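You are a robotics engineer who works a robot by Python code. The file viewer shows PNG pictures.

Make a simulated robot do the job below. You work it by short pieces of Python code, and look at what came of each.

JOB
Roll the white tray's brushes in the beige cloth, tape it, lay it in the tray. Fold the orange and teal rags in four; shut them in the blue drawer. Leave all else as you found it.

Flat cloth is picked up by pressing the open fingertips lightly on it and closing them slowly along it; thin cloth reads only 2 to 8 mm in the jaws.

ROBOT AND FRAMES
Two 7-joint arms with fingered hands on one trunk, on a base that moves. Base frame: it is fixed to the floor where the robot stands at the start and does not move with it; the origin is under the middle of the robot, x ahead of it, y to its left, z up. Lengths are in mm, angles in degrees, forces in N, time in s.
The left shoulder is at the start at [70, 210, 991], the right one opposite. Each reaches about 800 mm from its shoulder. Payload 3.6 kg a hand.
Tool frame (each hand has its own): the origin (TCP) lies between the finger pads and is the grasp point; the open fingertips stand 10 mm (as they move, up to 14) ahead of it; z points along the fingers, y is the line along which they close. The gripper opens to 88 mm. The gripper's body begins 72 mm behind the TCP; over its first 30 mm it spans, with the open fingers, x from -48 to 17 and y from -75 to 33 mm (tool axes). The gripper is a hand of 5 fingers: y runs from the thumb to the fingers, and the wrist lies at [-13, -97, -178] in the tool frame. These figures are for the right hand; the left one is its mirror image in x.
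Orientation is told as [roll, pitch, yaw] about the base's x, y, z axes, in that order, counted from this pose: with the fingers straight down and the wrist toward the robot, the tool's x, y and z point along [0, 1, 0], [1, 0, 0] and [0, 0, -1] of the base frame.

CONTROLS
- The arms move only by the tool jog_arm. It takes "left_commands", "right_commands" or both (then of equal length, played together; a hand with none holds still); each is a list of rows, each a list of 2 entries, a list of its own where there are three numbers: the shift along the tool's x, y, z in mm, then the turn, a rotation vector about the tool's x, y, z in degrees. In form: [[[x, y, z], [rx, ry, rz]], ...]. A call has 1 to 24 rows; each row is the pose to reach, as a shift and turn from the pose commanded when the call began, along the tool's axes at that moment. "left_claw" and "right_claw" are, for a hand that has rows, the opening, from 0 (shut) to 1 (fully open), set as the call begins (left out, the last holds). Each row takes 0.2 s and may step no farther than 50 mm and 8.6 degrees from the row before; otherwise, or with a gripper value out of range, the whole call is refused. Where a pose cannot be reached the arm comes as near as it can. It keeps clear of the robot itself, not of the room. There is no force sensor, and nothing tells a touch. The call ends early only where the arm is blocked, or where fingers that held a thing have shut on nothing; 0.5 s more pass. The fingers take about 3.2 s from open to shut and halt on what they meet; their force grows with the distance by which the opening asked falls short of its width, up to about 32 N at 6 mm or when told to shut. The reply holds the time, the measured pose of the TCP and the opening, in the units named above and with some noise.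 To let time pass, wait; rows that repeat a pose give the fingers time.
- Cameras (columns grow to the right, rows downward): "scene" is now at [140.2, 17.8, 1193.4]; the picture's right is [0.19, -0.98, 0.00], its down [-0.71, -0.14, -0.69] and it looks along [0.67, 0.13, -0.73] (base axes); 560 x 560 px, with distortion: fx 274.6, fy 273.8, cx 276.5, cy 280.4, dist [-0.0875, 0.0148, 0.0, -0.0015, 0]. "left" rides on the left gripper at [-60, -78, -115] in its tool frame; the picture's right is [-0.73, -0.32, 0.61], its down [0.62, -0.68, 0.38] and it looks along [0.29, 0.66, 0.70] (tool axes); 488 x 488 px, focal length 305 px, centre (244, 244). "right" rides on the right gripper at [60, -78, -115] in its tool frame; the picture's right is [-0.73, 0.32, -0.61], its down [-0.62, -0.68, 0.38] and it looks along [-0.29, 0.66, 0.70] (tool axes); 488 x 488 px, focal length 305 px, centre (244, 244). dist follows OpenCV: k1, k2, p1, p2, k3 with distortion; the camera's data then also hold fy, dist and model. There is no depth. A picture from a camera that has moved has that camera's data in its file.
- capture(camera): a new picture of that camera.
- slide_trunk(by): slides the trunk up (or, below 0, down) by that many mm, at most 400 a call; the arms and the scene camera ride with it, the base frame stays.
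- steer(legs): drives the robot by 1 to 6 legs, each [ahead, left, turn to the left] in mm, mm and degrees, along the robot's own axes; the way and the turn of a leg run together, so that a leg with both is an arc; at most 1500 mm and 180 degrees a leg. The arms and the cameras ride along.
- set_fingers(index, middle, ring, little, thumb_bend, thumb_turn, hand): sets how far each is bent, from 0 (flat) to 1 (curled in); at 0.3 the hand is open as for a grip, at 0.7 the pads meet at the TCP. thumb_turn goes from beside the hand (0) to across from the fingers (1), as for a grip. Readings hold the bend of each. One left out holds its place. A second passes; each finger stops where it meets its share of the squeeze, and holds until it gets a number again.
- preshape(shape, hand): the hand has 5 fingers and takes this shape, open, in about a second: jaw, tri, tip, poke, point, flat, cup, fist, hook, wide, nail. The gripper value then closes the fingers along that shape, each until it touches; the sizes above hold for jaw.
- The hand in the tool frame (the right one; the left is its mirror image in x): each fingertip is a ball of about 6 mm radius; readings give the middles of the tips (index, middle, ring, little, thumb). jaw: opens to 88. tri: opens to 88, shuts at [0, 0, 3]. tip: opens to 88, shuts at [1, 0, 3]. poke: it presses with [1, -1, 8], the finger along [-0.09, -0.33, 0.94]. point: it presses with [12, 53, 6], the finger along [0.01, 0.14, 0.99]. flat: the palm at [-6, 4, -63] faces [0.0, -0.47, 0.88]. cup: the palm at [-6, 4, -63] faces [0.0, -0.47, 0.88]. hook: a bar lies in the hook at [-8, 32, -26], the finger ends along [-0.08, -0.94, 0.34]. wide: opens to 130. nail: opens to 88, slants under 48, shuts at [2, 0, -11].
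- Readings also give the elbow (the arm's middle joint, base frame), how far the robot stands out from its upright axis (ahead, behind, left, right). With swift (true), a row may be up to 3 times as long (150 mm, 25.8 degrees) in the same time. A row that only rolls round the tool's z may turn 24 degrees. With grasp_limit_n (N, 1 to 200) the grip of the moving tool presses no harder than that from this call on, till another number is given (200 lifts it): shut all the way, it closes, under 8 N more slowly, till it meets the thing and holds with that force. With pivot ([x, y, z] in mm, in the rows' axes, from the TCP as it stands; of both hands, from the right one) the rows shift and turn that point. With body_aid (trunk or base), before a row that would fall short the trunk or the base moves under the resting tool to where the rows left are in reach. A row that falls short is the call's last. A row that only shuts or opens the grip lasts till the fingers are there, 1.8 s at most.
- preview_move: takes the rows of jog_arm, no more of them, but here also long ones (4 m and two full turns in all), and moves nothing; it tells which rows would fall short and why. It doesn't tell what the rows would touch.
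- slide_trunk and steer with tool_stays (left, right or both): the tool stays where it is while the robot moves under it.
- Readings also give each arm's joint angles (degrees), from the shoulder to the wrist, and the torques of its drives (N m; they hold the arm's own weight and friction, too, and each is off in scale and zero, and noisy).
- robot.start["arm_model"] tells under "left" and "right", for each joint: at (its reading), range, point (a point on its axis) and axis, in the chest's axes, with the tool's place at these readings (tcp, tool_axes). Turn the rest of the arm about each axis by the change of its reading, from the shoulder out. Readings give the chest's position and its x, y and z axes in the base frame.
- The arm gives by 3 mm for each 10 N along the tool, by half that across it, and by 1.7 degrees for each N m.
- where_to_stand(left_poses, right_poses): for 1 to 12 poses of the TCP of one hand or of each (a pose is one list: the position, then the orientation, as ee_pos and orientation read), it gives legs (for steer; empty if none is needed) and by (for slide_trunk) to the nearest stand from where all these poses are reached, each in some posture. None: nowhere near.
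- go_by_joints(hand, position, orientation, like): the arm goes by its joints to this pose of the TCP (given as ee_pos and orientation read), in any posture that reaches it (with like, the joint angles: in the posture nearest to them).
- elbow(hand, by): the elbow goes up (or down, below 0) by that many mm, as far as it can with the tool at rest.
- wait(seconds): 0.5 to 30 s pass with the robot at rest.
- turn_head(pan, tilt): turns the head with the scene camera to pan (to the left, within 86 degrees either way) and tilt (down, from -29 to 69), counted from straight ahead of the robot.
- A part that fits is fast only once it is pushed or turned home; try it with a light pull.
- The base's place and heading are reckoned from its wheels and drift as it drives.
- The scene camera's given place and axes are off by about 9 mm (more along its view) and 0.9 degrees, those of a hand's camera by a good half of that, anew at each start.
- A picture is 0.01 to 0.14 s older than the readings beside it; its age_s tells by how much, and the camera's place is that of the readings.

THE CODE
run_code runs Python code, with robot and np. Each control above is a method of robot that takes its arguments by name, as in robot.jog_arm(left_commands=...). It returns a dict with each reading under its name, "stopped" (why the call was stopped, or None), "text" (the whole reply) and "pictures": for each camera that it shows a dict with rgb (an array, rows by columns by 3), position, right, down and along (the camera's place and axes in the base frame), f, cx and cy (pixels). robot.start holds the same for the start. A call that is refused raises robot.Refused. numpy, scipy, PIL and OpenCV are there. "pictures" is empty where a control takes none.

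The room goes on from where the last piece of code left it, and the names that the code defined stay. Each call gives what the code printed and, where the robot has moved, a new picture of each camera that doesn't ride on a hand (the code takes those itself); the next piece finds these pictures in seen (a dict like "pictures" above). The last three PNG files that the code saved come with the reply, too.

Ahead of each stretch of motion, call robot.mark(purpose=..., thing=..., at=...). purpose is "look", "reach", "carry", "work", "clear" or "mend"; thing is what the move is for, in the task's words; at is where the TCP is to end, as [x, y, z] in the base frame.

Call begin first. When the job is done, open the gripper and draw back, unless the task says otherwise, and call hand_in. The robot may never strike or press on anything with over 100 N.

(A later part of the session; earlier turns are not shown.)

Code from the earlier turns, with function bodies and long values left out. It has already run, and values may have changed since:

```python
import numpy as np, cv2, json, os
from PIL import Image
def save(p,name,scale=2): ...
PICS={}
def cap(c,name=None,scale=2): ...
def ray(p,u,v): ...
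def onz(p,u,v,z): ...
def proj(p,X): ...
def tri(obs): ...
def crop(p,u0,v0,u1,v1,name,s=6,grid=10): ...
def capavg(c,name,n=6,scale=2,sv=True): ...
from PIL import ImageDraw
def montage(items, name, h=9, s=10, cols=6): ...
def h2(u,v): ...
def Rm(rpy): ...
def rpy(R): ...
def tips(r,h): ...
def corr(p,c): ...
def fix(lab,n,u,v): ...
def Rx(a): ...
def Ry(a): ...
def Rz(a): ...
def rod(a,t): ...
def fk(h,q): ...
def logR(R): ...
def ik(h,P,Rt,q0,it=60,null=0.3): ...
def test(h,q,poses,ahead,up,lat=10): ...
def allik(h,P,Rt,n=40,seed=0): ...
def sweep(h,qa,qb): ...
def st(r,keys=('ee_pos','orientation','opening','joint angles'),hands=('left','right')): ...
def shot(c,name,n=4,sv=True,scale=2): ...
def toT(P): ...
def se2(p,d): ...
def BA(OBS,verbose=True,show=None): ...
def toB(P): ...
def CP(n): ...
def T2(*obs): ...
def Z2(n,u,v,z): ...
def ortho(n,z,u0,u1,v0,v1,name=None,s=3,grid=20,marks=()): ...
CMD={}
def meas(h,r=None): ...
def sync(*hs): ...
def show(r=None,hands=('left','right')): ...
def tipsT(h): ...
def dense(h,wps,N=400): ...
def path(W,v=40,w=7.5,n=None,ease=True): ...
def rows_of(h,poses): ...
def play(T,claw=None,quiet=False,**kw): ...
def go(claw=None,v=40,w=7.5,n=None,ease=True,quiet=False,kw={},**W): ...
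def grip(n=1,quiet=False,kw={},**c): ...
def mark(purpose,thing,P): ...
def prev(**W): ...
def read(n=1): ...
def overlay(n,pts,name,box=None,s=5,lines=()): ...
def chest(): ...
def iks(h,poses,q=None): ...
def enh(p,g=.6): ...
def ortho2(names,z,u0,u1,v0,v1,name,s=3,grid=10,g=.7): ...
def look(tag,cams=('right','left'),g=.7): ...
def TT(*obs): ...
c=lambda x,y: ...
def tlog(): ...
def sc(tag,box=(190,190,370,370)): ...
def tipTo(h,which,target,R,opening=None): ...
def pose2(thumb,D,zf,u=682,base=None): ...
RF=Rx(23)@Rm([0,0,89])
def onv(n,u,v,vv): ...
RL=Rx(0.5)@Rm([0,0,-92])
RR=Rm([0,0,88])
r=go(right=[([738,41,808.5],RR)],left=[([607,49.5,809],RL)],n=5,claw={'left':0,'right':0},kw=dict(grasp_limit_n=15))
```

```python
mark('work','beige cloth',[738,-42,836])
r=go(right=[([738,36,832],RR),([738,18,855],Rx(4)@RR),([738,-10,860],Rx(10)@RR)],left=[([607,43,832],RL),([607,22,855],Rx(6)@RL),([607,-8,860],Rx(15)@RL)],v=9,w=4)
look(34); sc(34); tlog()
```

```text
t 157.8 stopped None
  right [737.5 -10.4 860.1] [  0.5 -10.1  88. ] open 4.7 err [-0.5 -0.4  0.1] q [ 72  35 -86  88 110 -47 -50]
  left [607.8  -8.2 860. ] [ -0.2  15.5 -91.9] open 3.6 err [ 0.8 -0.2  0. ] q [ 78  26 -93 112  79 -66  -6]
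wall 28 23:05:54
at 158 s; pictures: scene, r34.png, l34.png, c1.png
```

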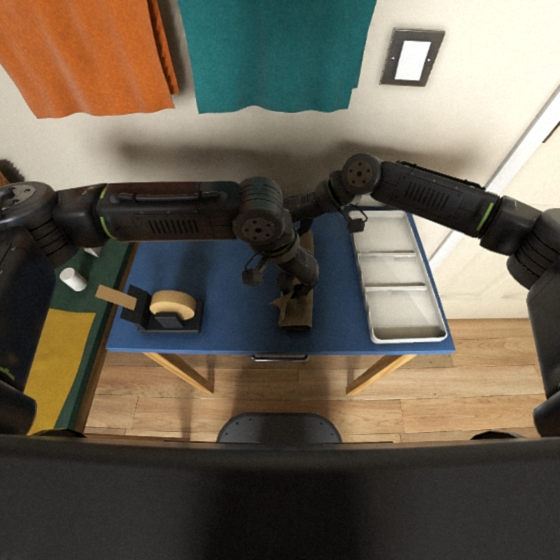

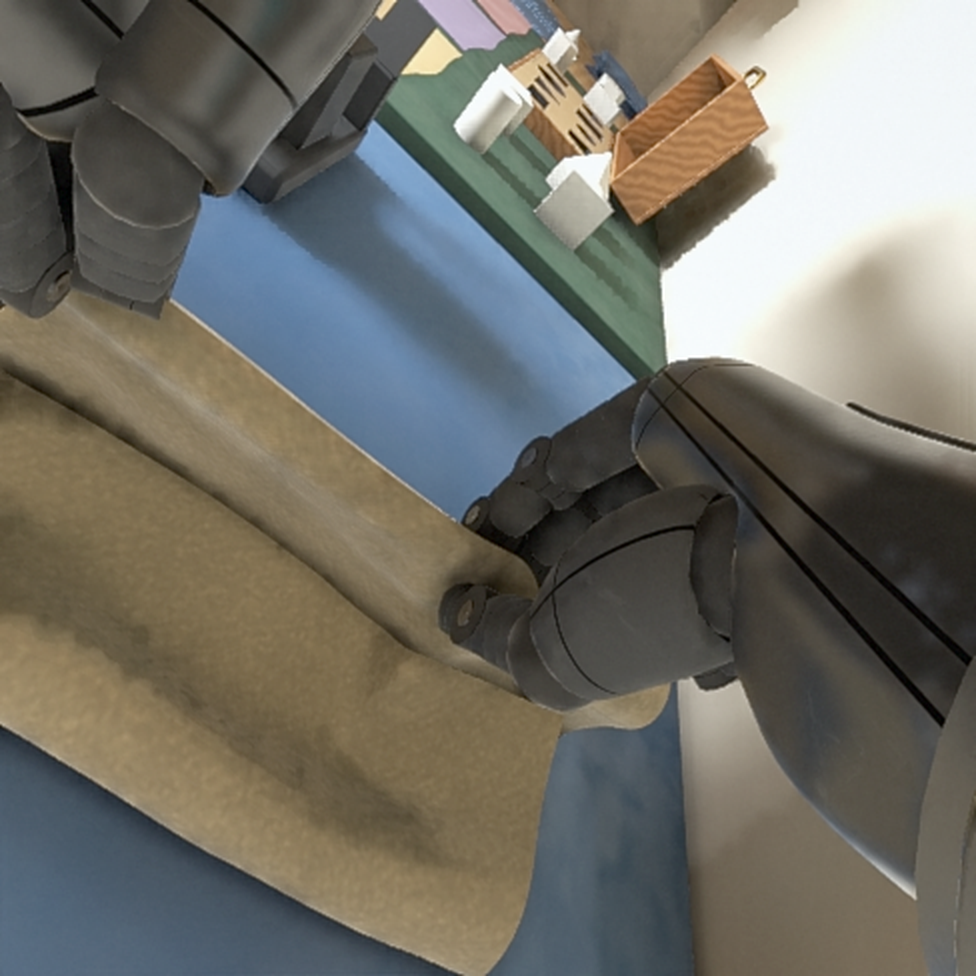

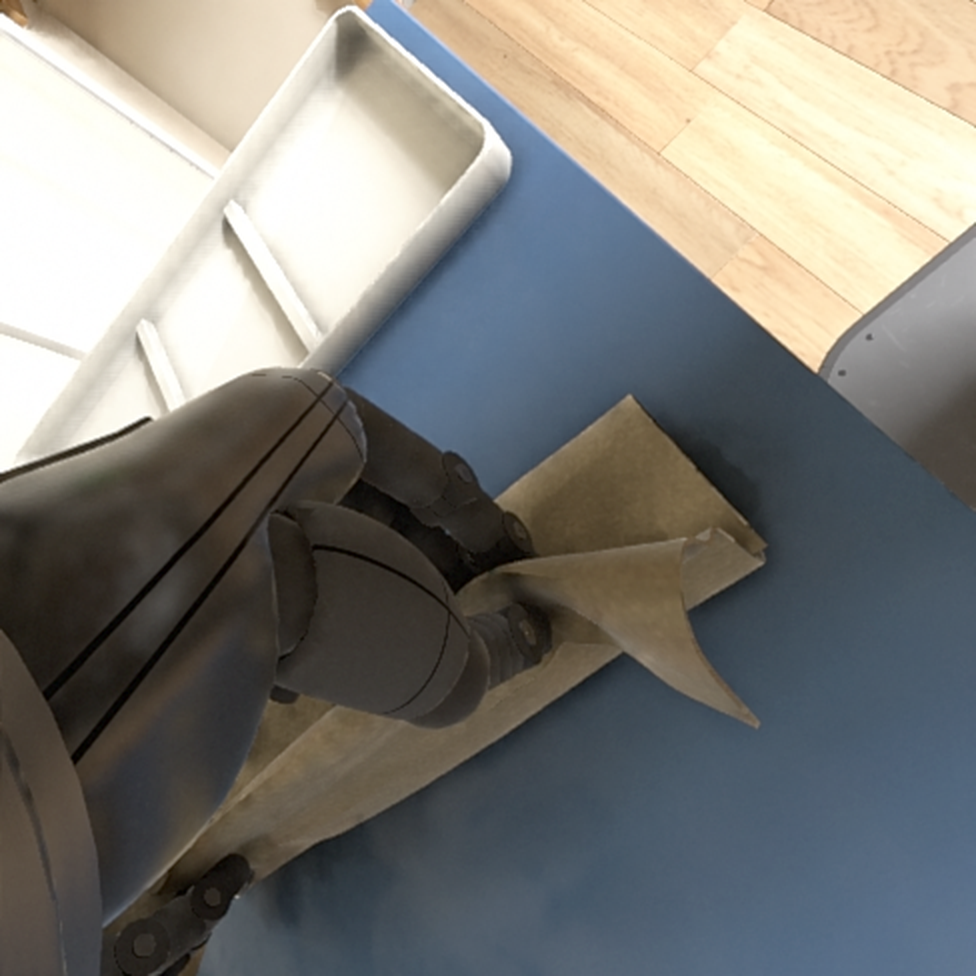

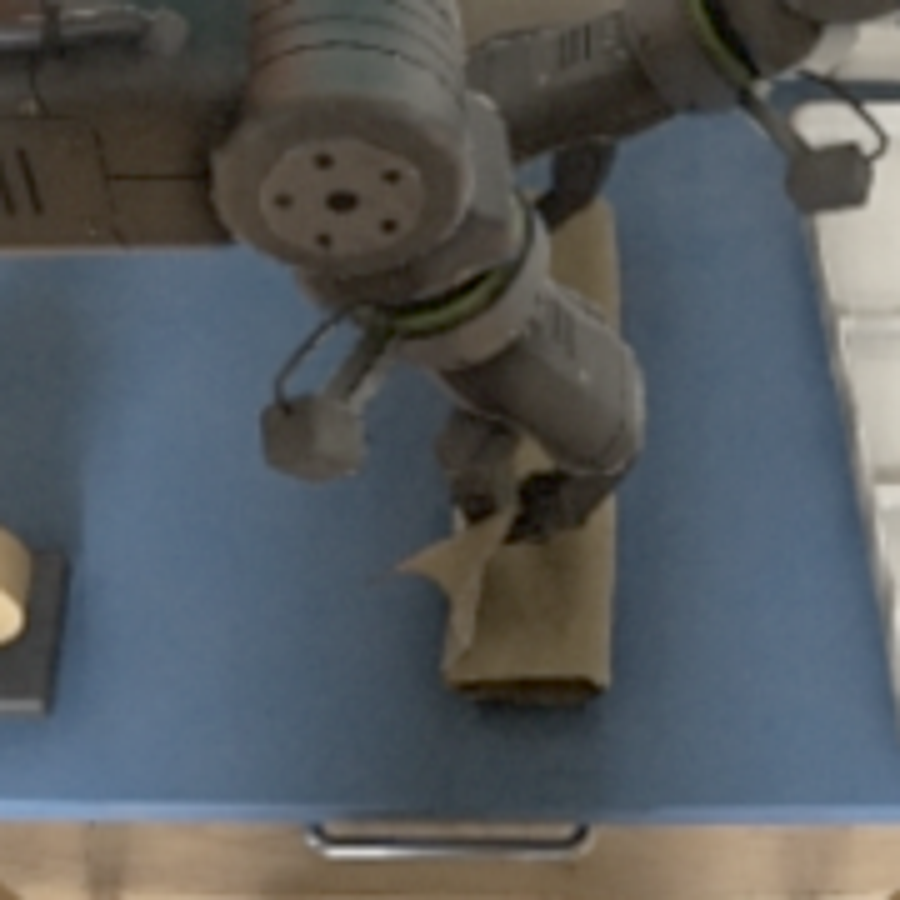

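```python
r=go(right=[([738,-34,852],Rx(17)@RR),([738,-52,838],Rx(24)@RR)],left=[([607,-34,852],Rx(26)@RL),([607,-52,838],Rx(36)@RL)],v=8,w=4)
look(35); sc(35); tlog()
```

```text
t 160.9 stopped None
  right [737.5 -51.7 837.9] [  1.  -24.1  88. ] open 4.5 err [-0.5  0.3 -0.1] q [ 59  41 -74  84 126 -49 -74]
  left [607.  -52.1 837.7] [ -1.7  36.4 -92.6] open 3.6 err [-0.  -0.1 -0.3] q [  91    1 -108   93   91  -71    0]
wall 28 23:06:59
at 161 s; pictures: scene, r35.png, l35.png, c1.png
```

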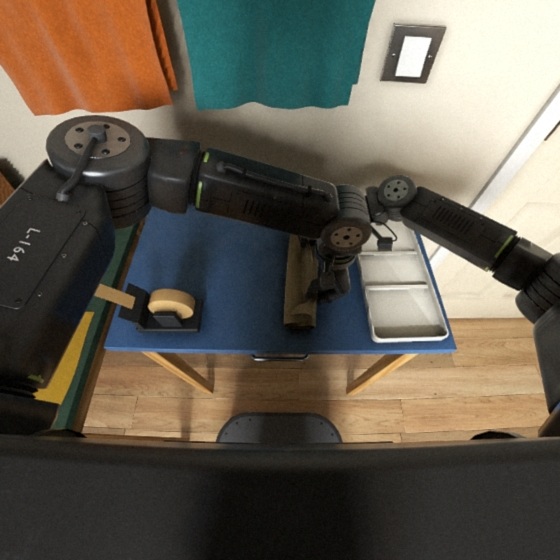

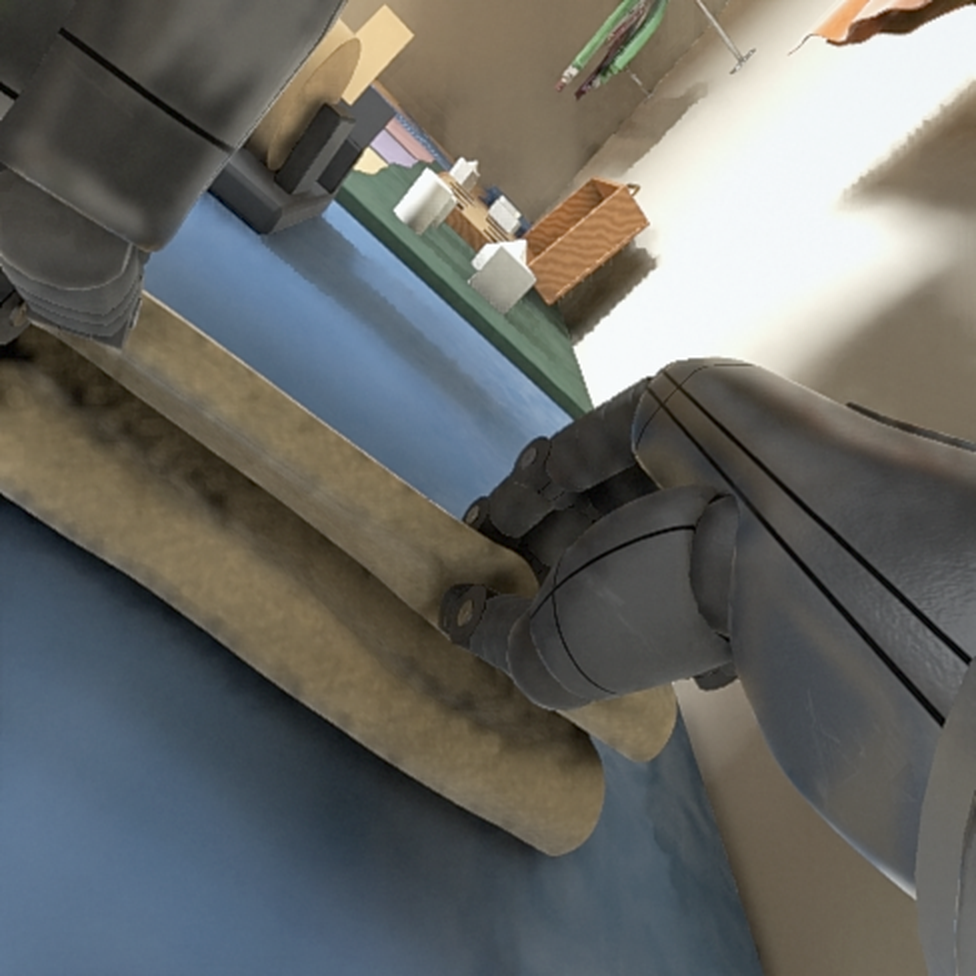

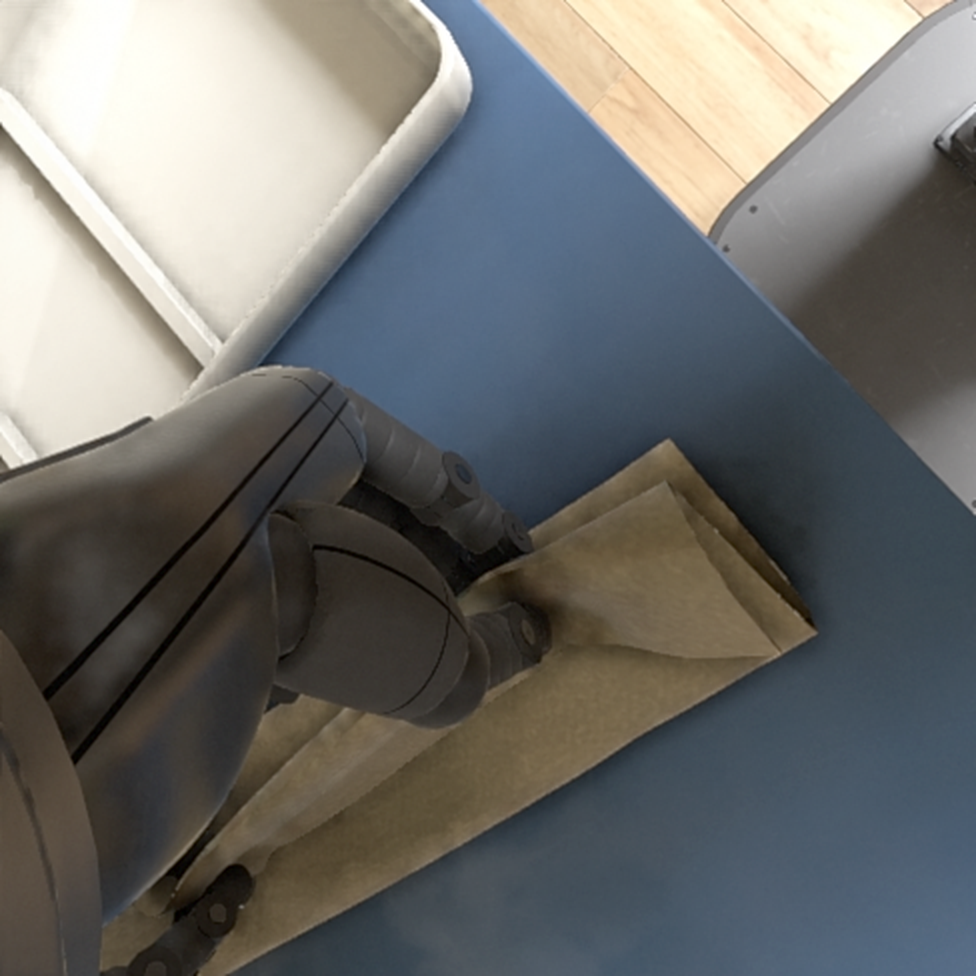

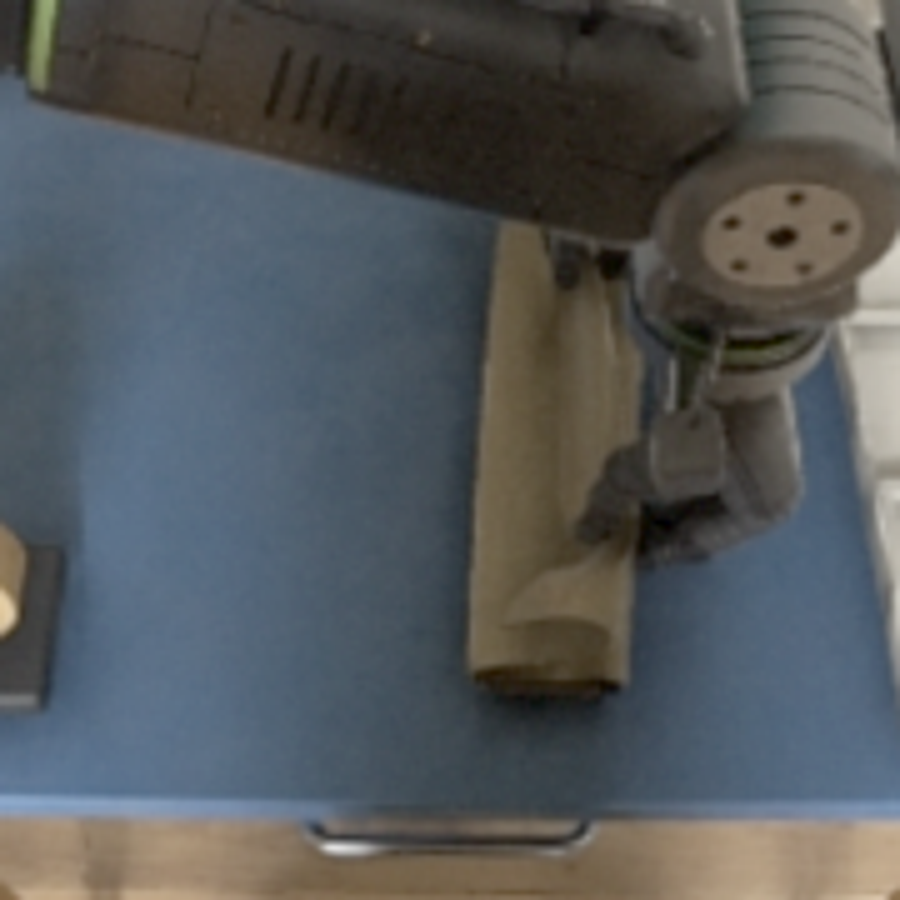

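```python
mark('clear','beige cloth',[720,-75,890])
r=go(right=[([738,-57,841],Rx(21)@RR),([738,-64,856],Rx(14)@RR),([735,-75,895],Rx(10)@RR)],
     left=[([607,-57,841],Rx(32)@RL),([607,-62,856],Rx(20)@RL),([607,-55,897],Rx(5)@RL)],n=12,claw={'left':60,'right':62},kw=dict(grasp_limit_n=200))
mark('clear','beige cloth',[560,125,870])
RLo=Rm([0,0,-55])
iks('left',[([560,125,880],RLo)])
r=go(left=[([595,20,905],Rm([0,0,-80])),([565,118,885],RLo)],v=30,claw={'left':30})
look(36); sc(36); tlog()
```

```text
t 164.0 stopped None
  right [735.2 -74.8 894.8] [ 0.5 -9.9 88. ] open 63.5 err [ 0.2  0.2 -0.2] q [ 73  44 -81  92 114 -55 -53]
  left [607.1 -54.9 897. ] [ -0.2   5.5 -92. ] open 61.4 err [ 0.1  0.1 -0. ] q [ 88  23 -98 112  87 -51  -4]
   left [560 125 880] q [ 63.  67. -83. 144.  54. -54.  27.] err 2.3 0.6 elbow [ 426.  489. 1077.] wrist [ 519.  212. 1057.]
t 166.4 stopped None
  left [566.5 119.5 884.6] [ -0.1  -0.1 -55.1] open 31.1 err [ 1.5  1.5 -0.4] q [  80   65 -100  144   52  -50   34]
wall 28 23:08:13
at 166 s; pictures: scene, r36.png, l36.png, c1.png
```

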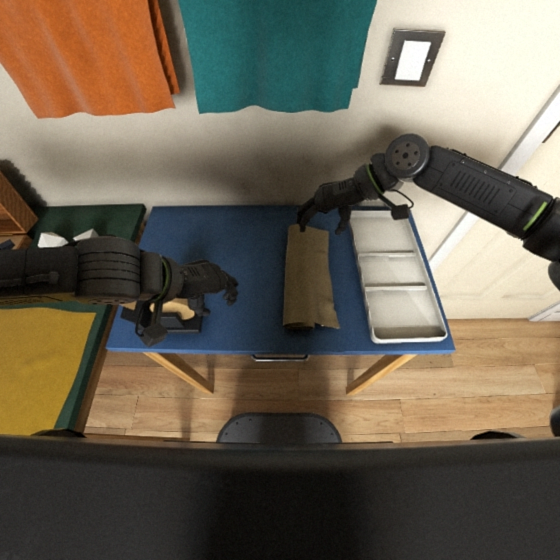

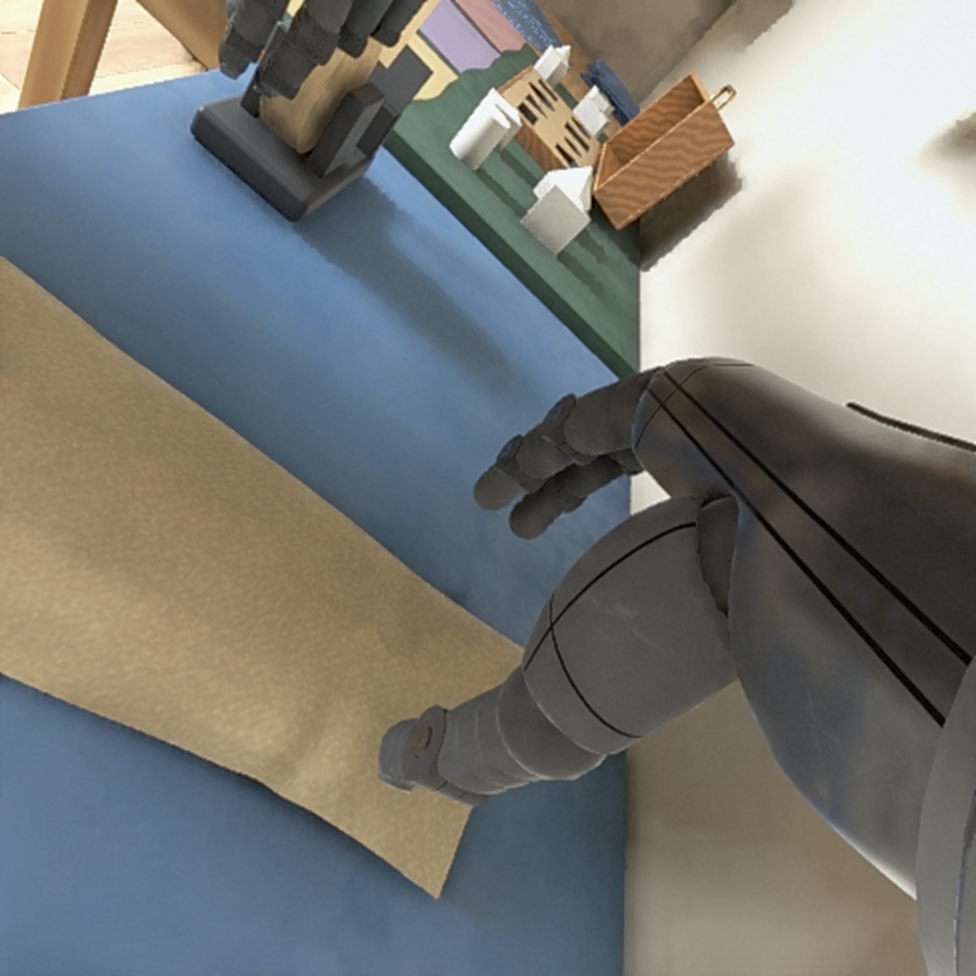

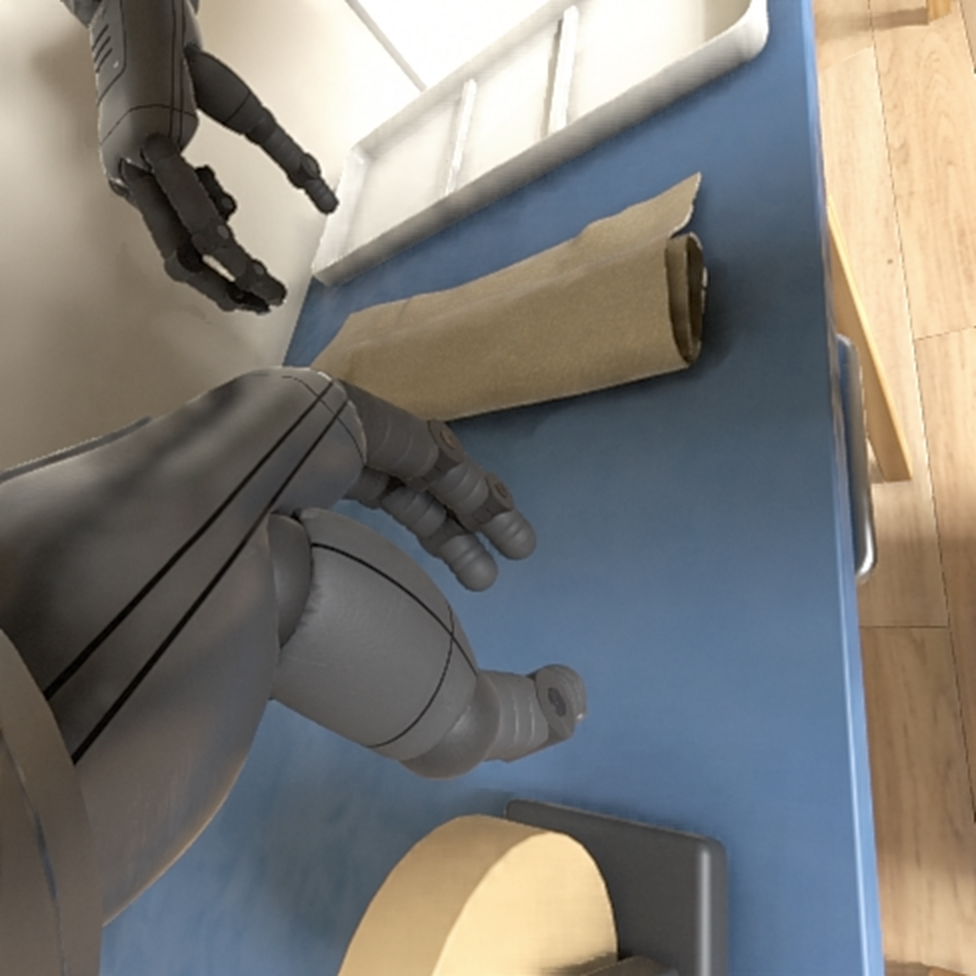

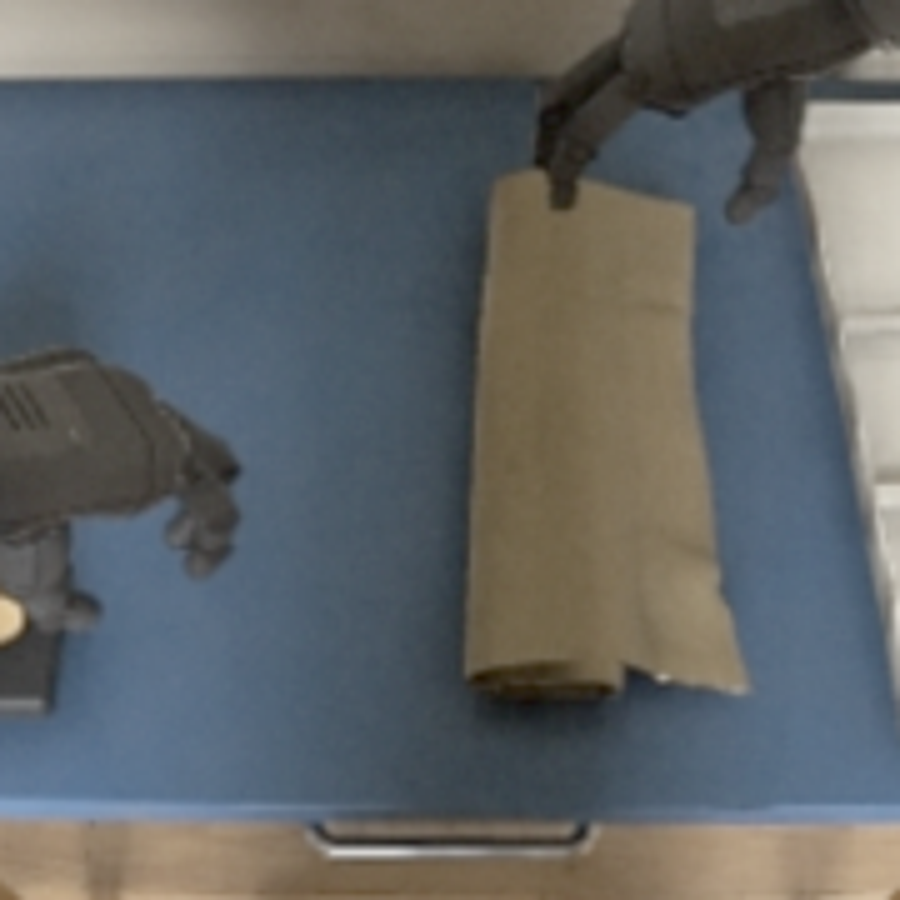

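```python
def endview(n,u,v0,v1,z0,z1,name,s=8,g=.6):
    p=CP(n); zs=np.arange(z1,z0,-1/s); vs=np.arange(v1,v0,-1/s); Zz,V=np.meshgrid(zs,vs,indexing='ij')
    Xw=np.stack([np.full_like(V,u),V,Zz],-1)-p['position']; x=Xw@p['right']/(Xw@p['along']); y=Xw@p['down']/(Xw@p['along'])
    if 'dist' in p:
        k1,k2,p1,p2,k3=p['dist']; r2=x*x+y*y; q=1+k1*r2+k2*r2*r2+k3*r2**3
        x,y=x*q+2*p1*x*y+p2*(r2+2*x*x), y*q+p1*(r2+2*y*y)+2*p2*x*y
    im=cv2.remap(enh(p,g)['rgb'],(p['f']*x+p['cx']).astype(np.float32),(p.get('fy',p['f'])*y+p['cy']).astype(np.float32),cv2.INTER_CUBIC)
    im=Image.fromarray(im); d=ImageDraw.Draw(im)
    for z in range(int(np.ceil(z0/10))*10,z1,10): d.text((2,(z1-z)*s-5),str(z),fill=(255,60,60))
    for v in range(int(np.ceil(v0/10))*10,v1,10): d.text(((v1-v)*s-5,2),str(v),fill=(255,60,60))
    im.save(name)
shot('left','l36',n=10,sv=False)
crop(enh(PICS['l36'],.6),300,80,380,200,'c2.png',9,0)
endview('l36',556,-120,20,785,850,'c1.png')
ortho2(['s36','r36'],815,520,830,-130,30,'c3.png',s=3,g=.8)
```

```text
at 166 s; pictures: c2.png, c1.png, c3.png
```

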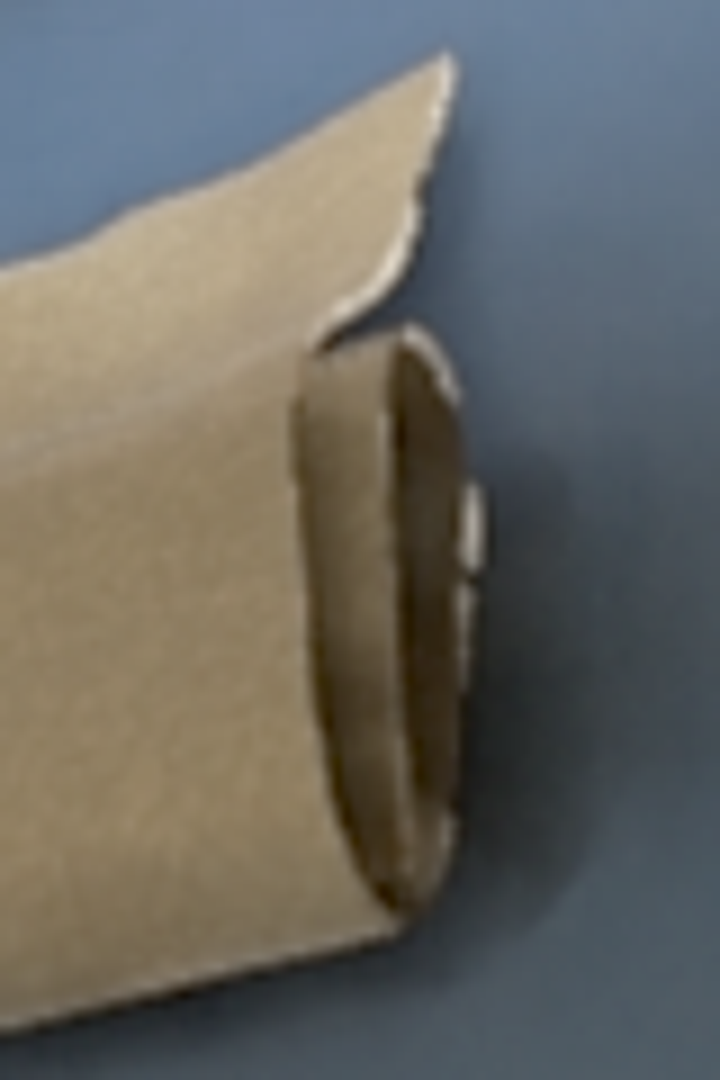

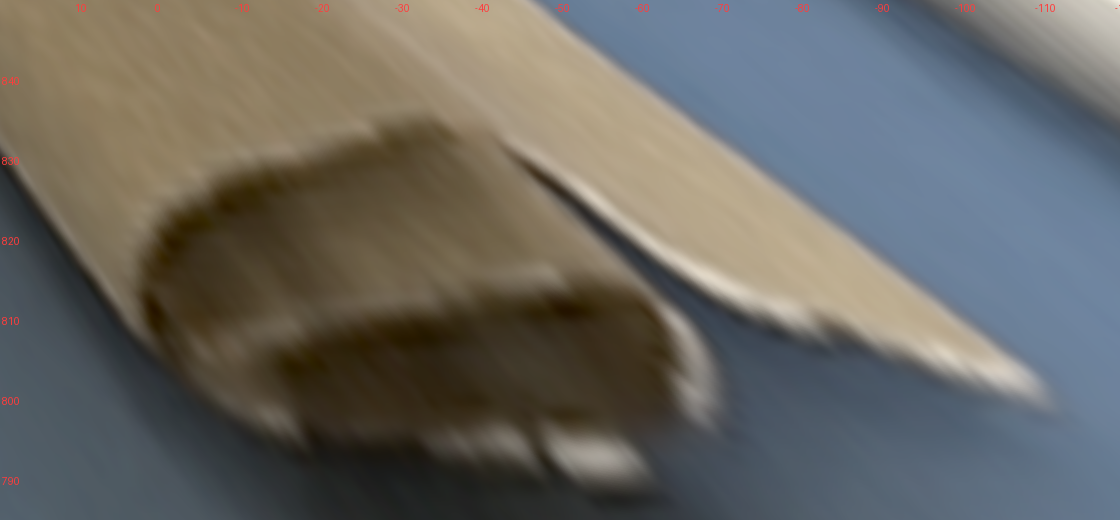

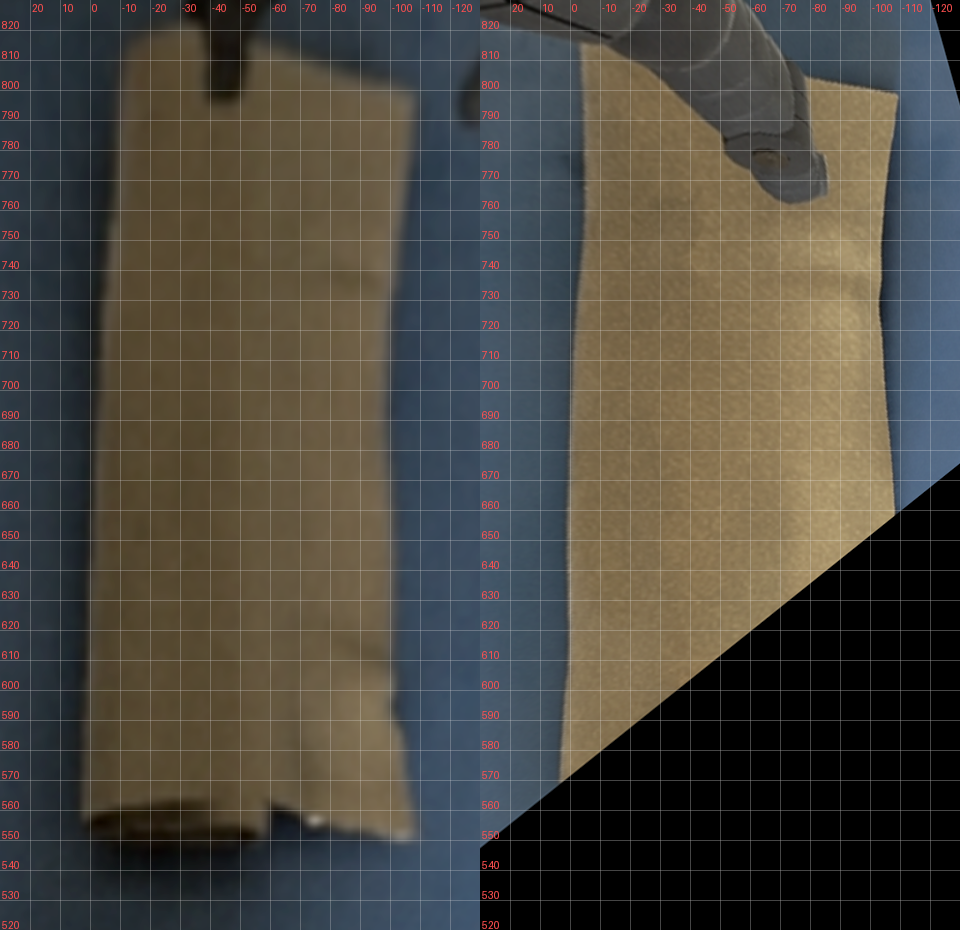

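```python
mark('reach','beige cloth',[672,-80,775])
r=robot.preshape(shape='flat',hand='right')
r=robot.set_fingers(index=0,middle=0,ring=0,little=0,hand='right'); show(r,['right'])
RF=Rx(23)@Rm([0,0,88])
r=go(right=[([700,-78,850],Rx(18)@Rm([0,0,88])),([672,-80,800],RF),([670,-80,777],RF)],v=18)
print(r['right_joint torques'])
r=go(right=[([670,-80,773],RF)],v=3); print(r['right_joint torques'])
look(37); tlog()
```

```text
t 169.0 stopped None
  right [735.3 -74.6 895.3] [ 0.5 -9.9 88. ] open 30.1 err [0.3 0.4 0.3] q [ 73  44 -81  92 114 -55 -53]
t 171.3 stopped None
  right [669.9 -79.8 776.8] [  0.9 -22.9  87.9] open 30.1 err [-0.1  0.2 -0.2] q [ 48  49 -75  94 124 -42 -80]
[10.37, 3.18, 5.69, 0.95, 0.23, 0.02, 0.13]
t 172.4 stopped None
  right [669.7 -80.7 773.3] [  0.9 -22.8  87.8] open 30.1 err [-0.3 -0.7  0.3] q [ 47  49 -75  93 124 -42 -80]
[10.16, 3.12, 5.49, 0.81, 0.21, 0.1, 0.12]
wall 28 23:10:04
at 172 s; pictures: scene, r37.png, l37.png
```

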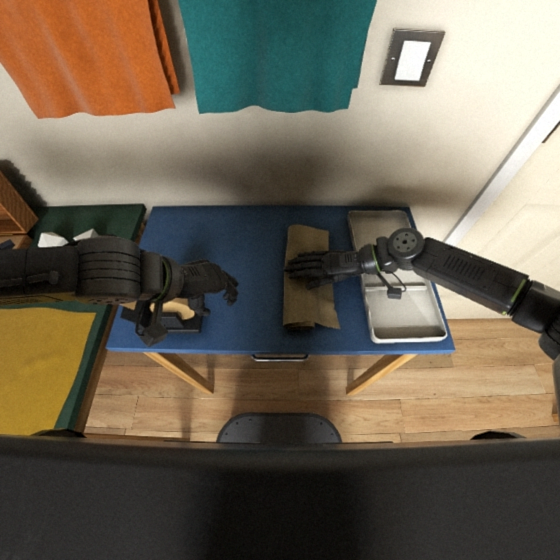

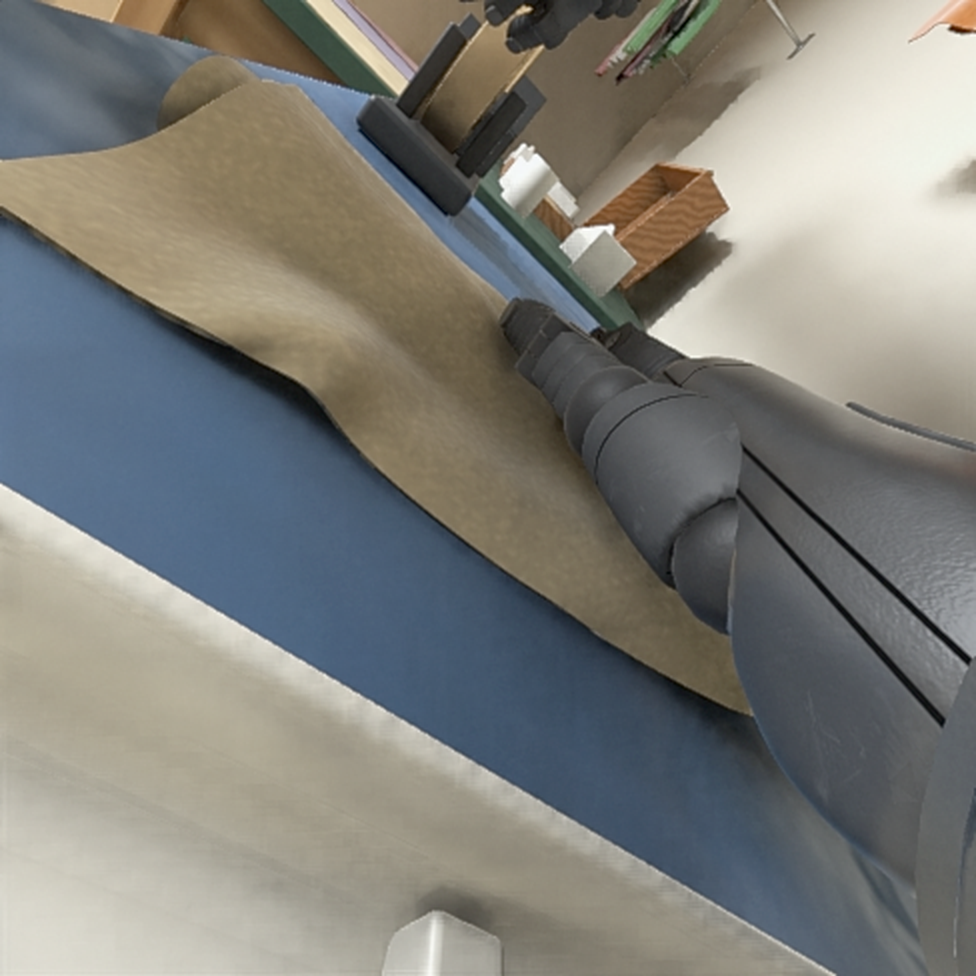

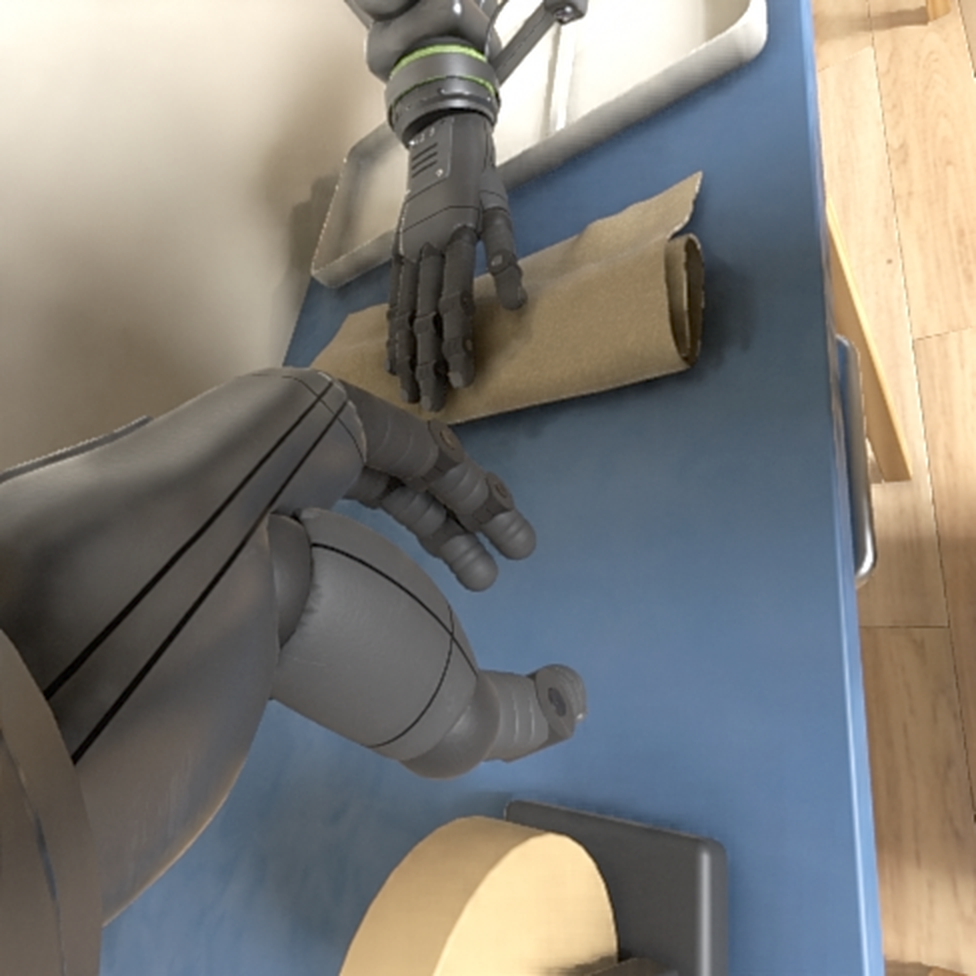

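```python
mark('work','beige cloth',[671,-12,768])
r=go(right=[([671,-45,770],RF)],v=5); print(r['right_joint torques'])
look(38); sc(38); tlog()
```

```text
t 174.9 stopped None
  right [670.5 -45.2 769.7] [  0.9 -22.8  87.8] open 30.1 err [-0.5 -0.2 -0.3] q [ 48  45 -77  93 120 -39 -76]
[10.41, 2.48, 5.63, 1.16, 0.25, 0.17, 0.16]
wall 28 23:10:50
at 175 s; pictures: scene, r38.png, l38.png, c1.png
```

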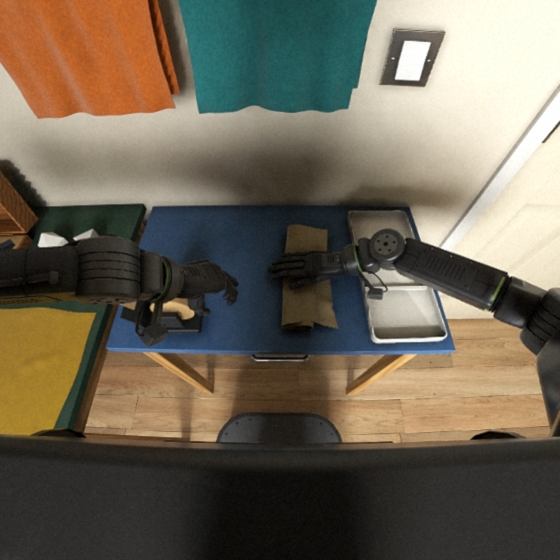

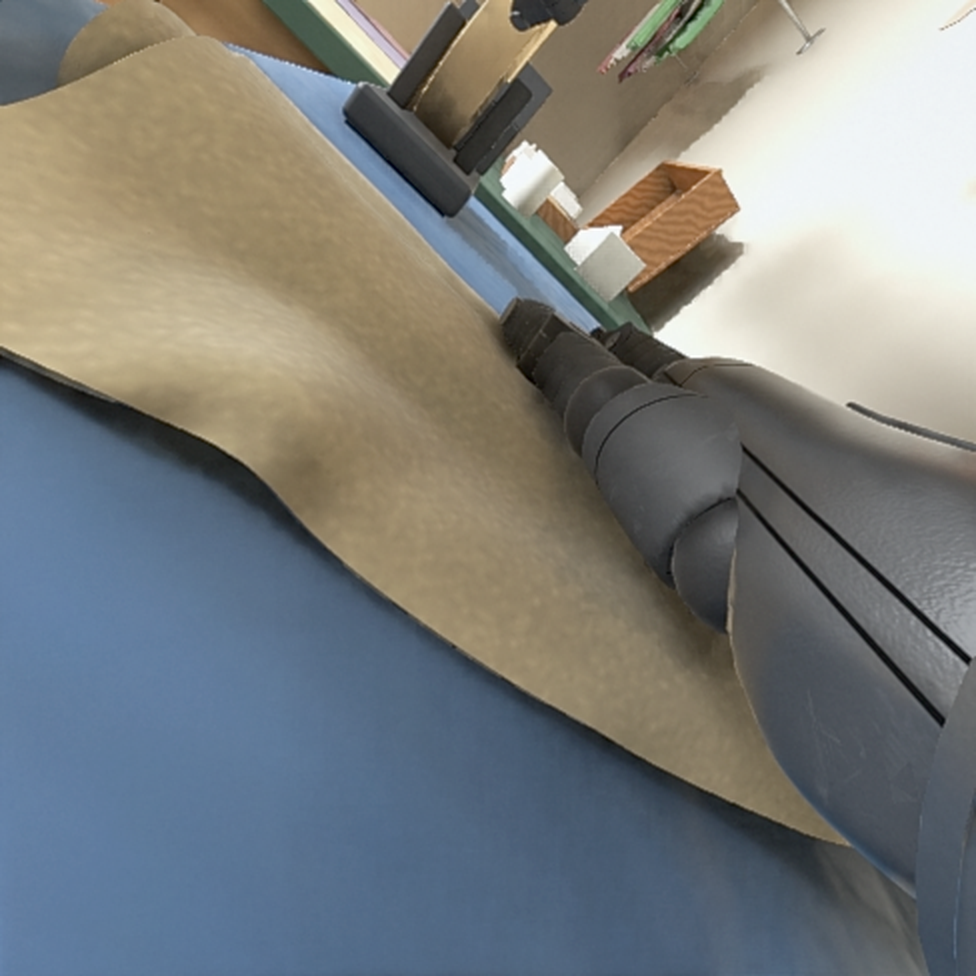

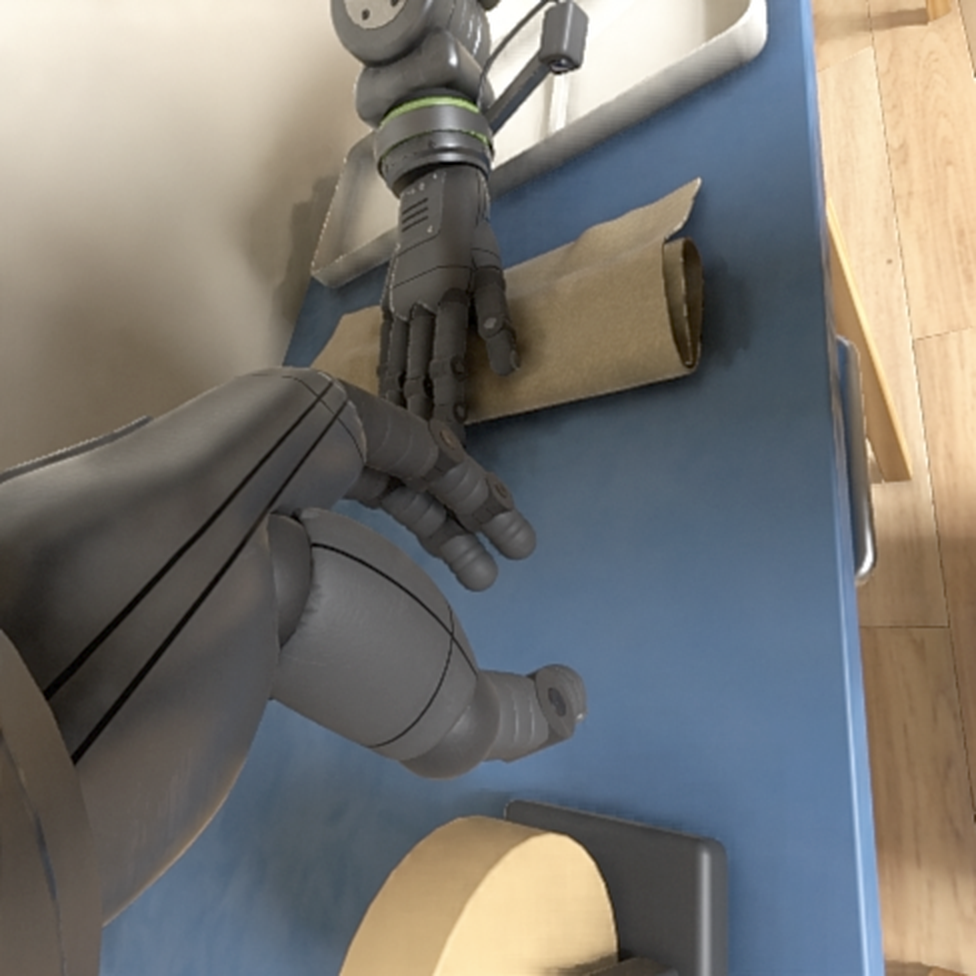

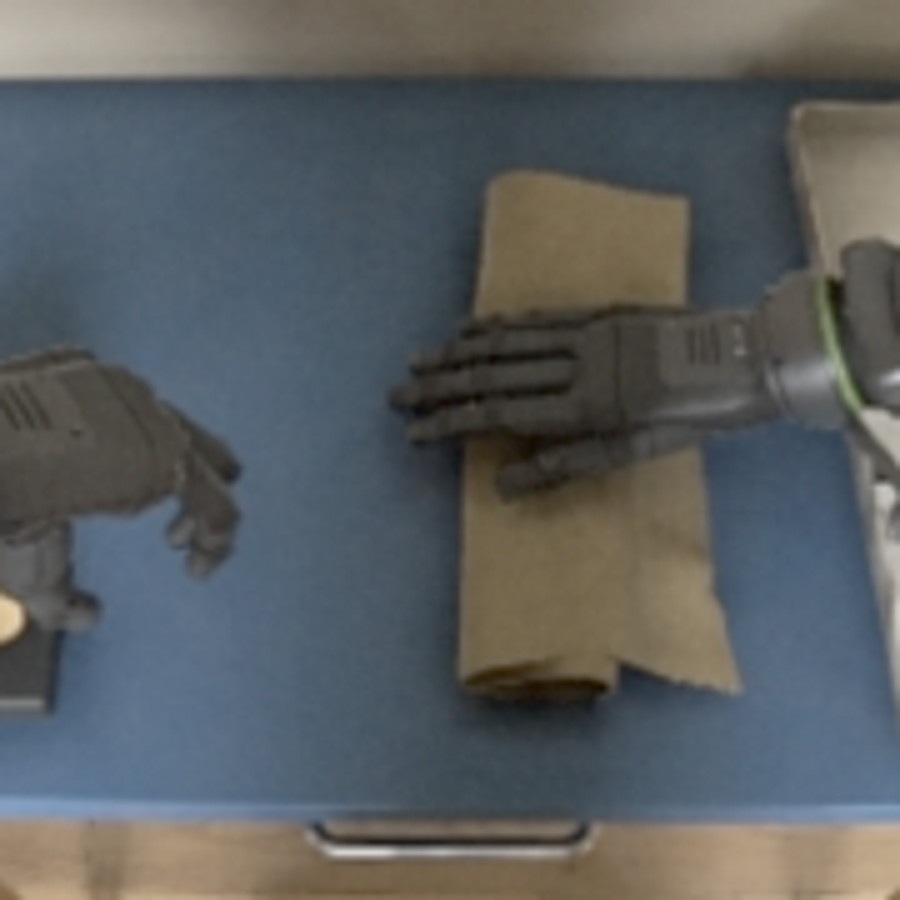

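```python
RF=Rx(20)@Rm([0,0,88])
mark('mend','beige cloth',[668,-110,776])
r=go(right=[([671,-52,790],Rx(22)@Rm([0,0,88])),([669,-95,800],RF),([668,-111,792],RF),([668,-111,778],RF)],v=12)
for z in (775.5,773,771):
    if meas('right')[0][2]-CMD['right'][0][2]>1.0: break
    r=go(right=[([668,-111,z],RF)],n=2)
print(r['right_joint torques']); print(tipsT('right'))
look(39,('left',)); tlog()
```

```text
t 177.4 stopped None
  right [ 667.8 -110.6  778.3] [  0.7 -20.1  87.8] open 30.1 err [-0.2  0.4  0.3] q [ 49  53 -75  95 124 -44 -80]
t 178.0 stopped None
  right [ 667.5 -110.6  775.8] [  0.7 -20.1  87.8] open 30.1 err [-0.5  0.4  0.3] q [ 48  53 -75  94 124 -44 -80]
t 178.8 stopped None
  right [ 668.  -110.9  773.1] [  0.8 -20.1  87.7] open 30.1 err [0.  0.1 0.1] q [ 48  53 -75  94 124 -44 -80]
t 179.7 stopped None
  right [ 667.4 -111.   771.7] [  0.7 -20.2  87.7] open 30.2 err [-0.6 -0.   0.7] q [ 48  53 -75  94 124 -44 -80]
[9.57, 3.75, 5.52, 0.66, 0.25, -0.08, 0.1]
[[661.5 -41.8 820. ]
 [679.8 -32.3 818.9]
 [697.7 -41.7 818.8]
 [715.6 -63.9 820.9]
 [635.  -78.7 824.1]]
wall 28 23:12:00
at 180 s; pictures: scene, l39.png
```

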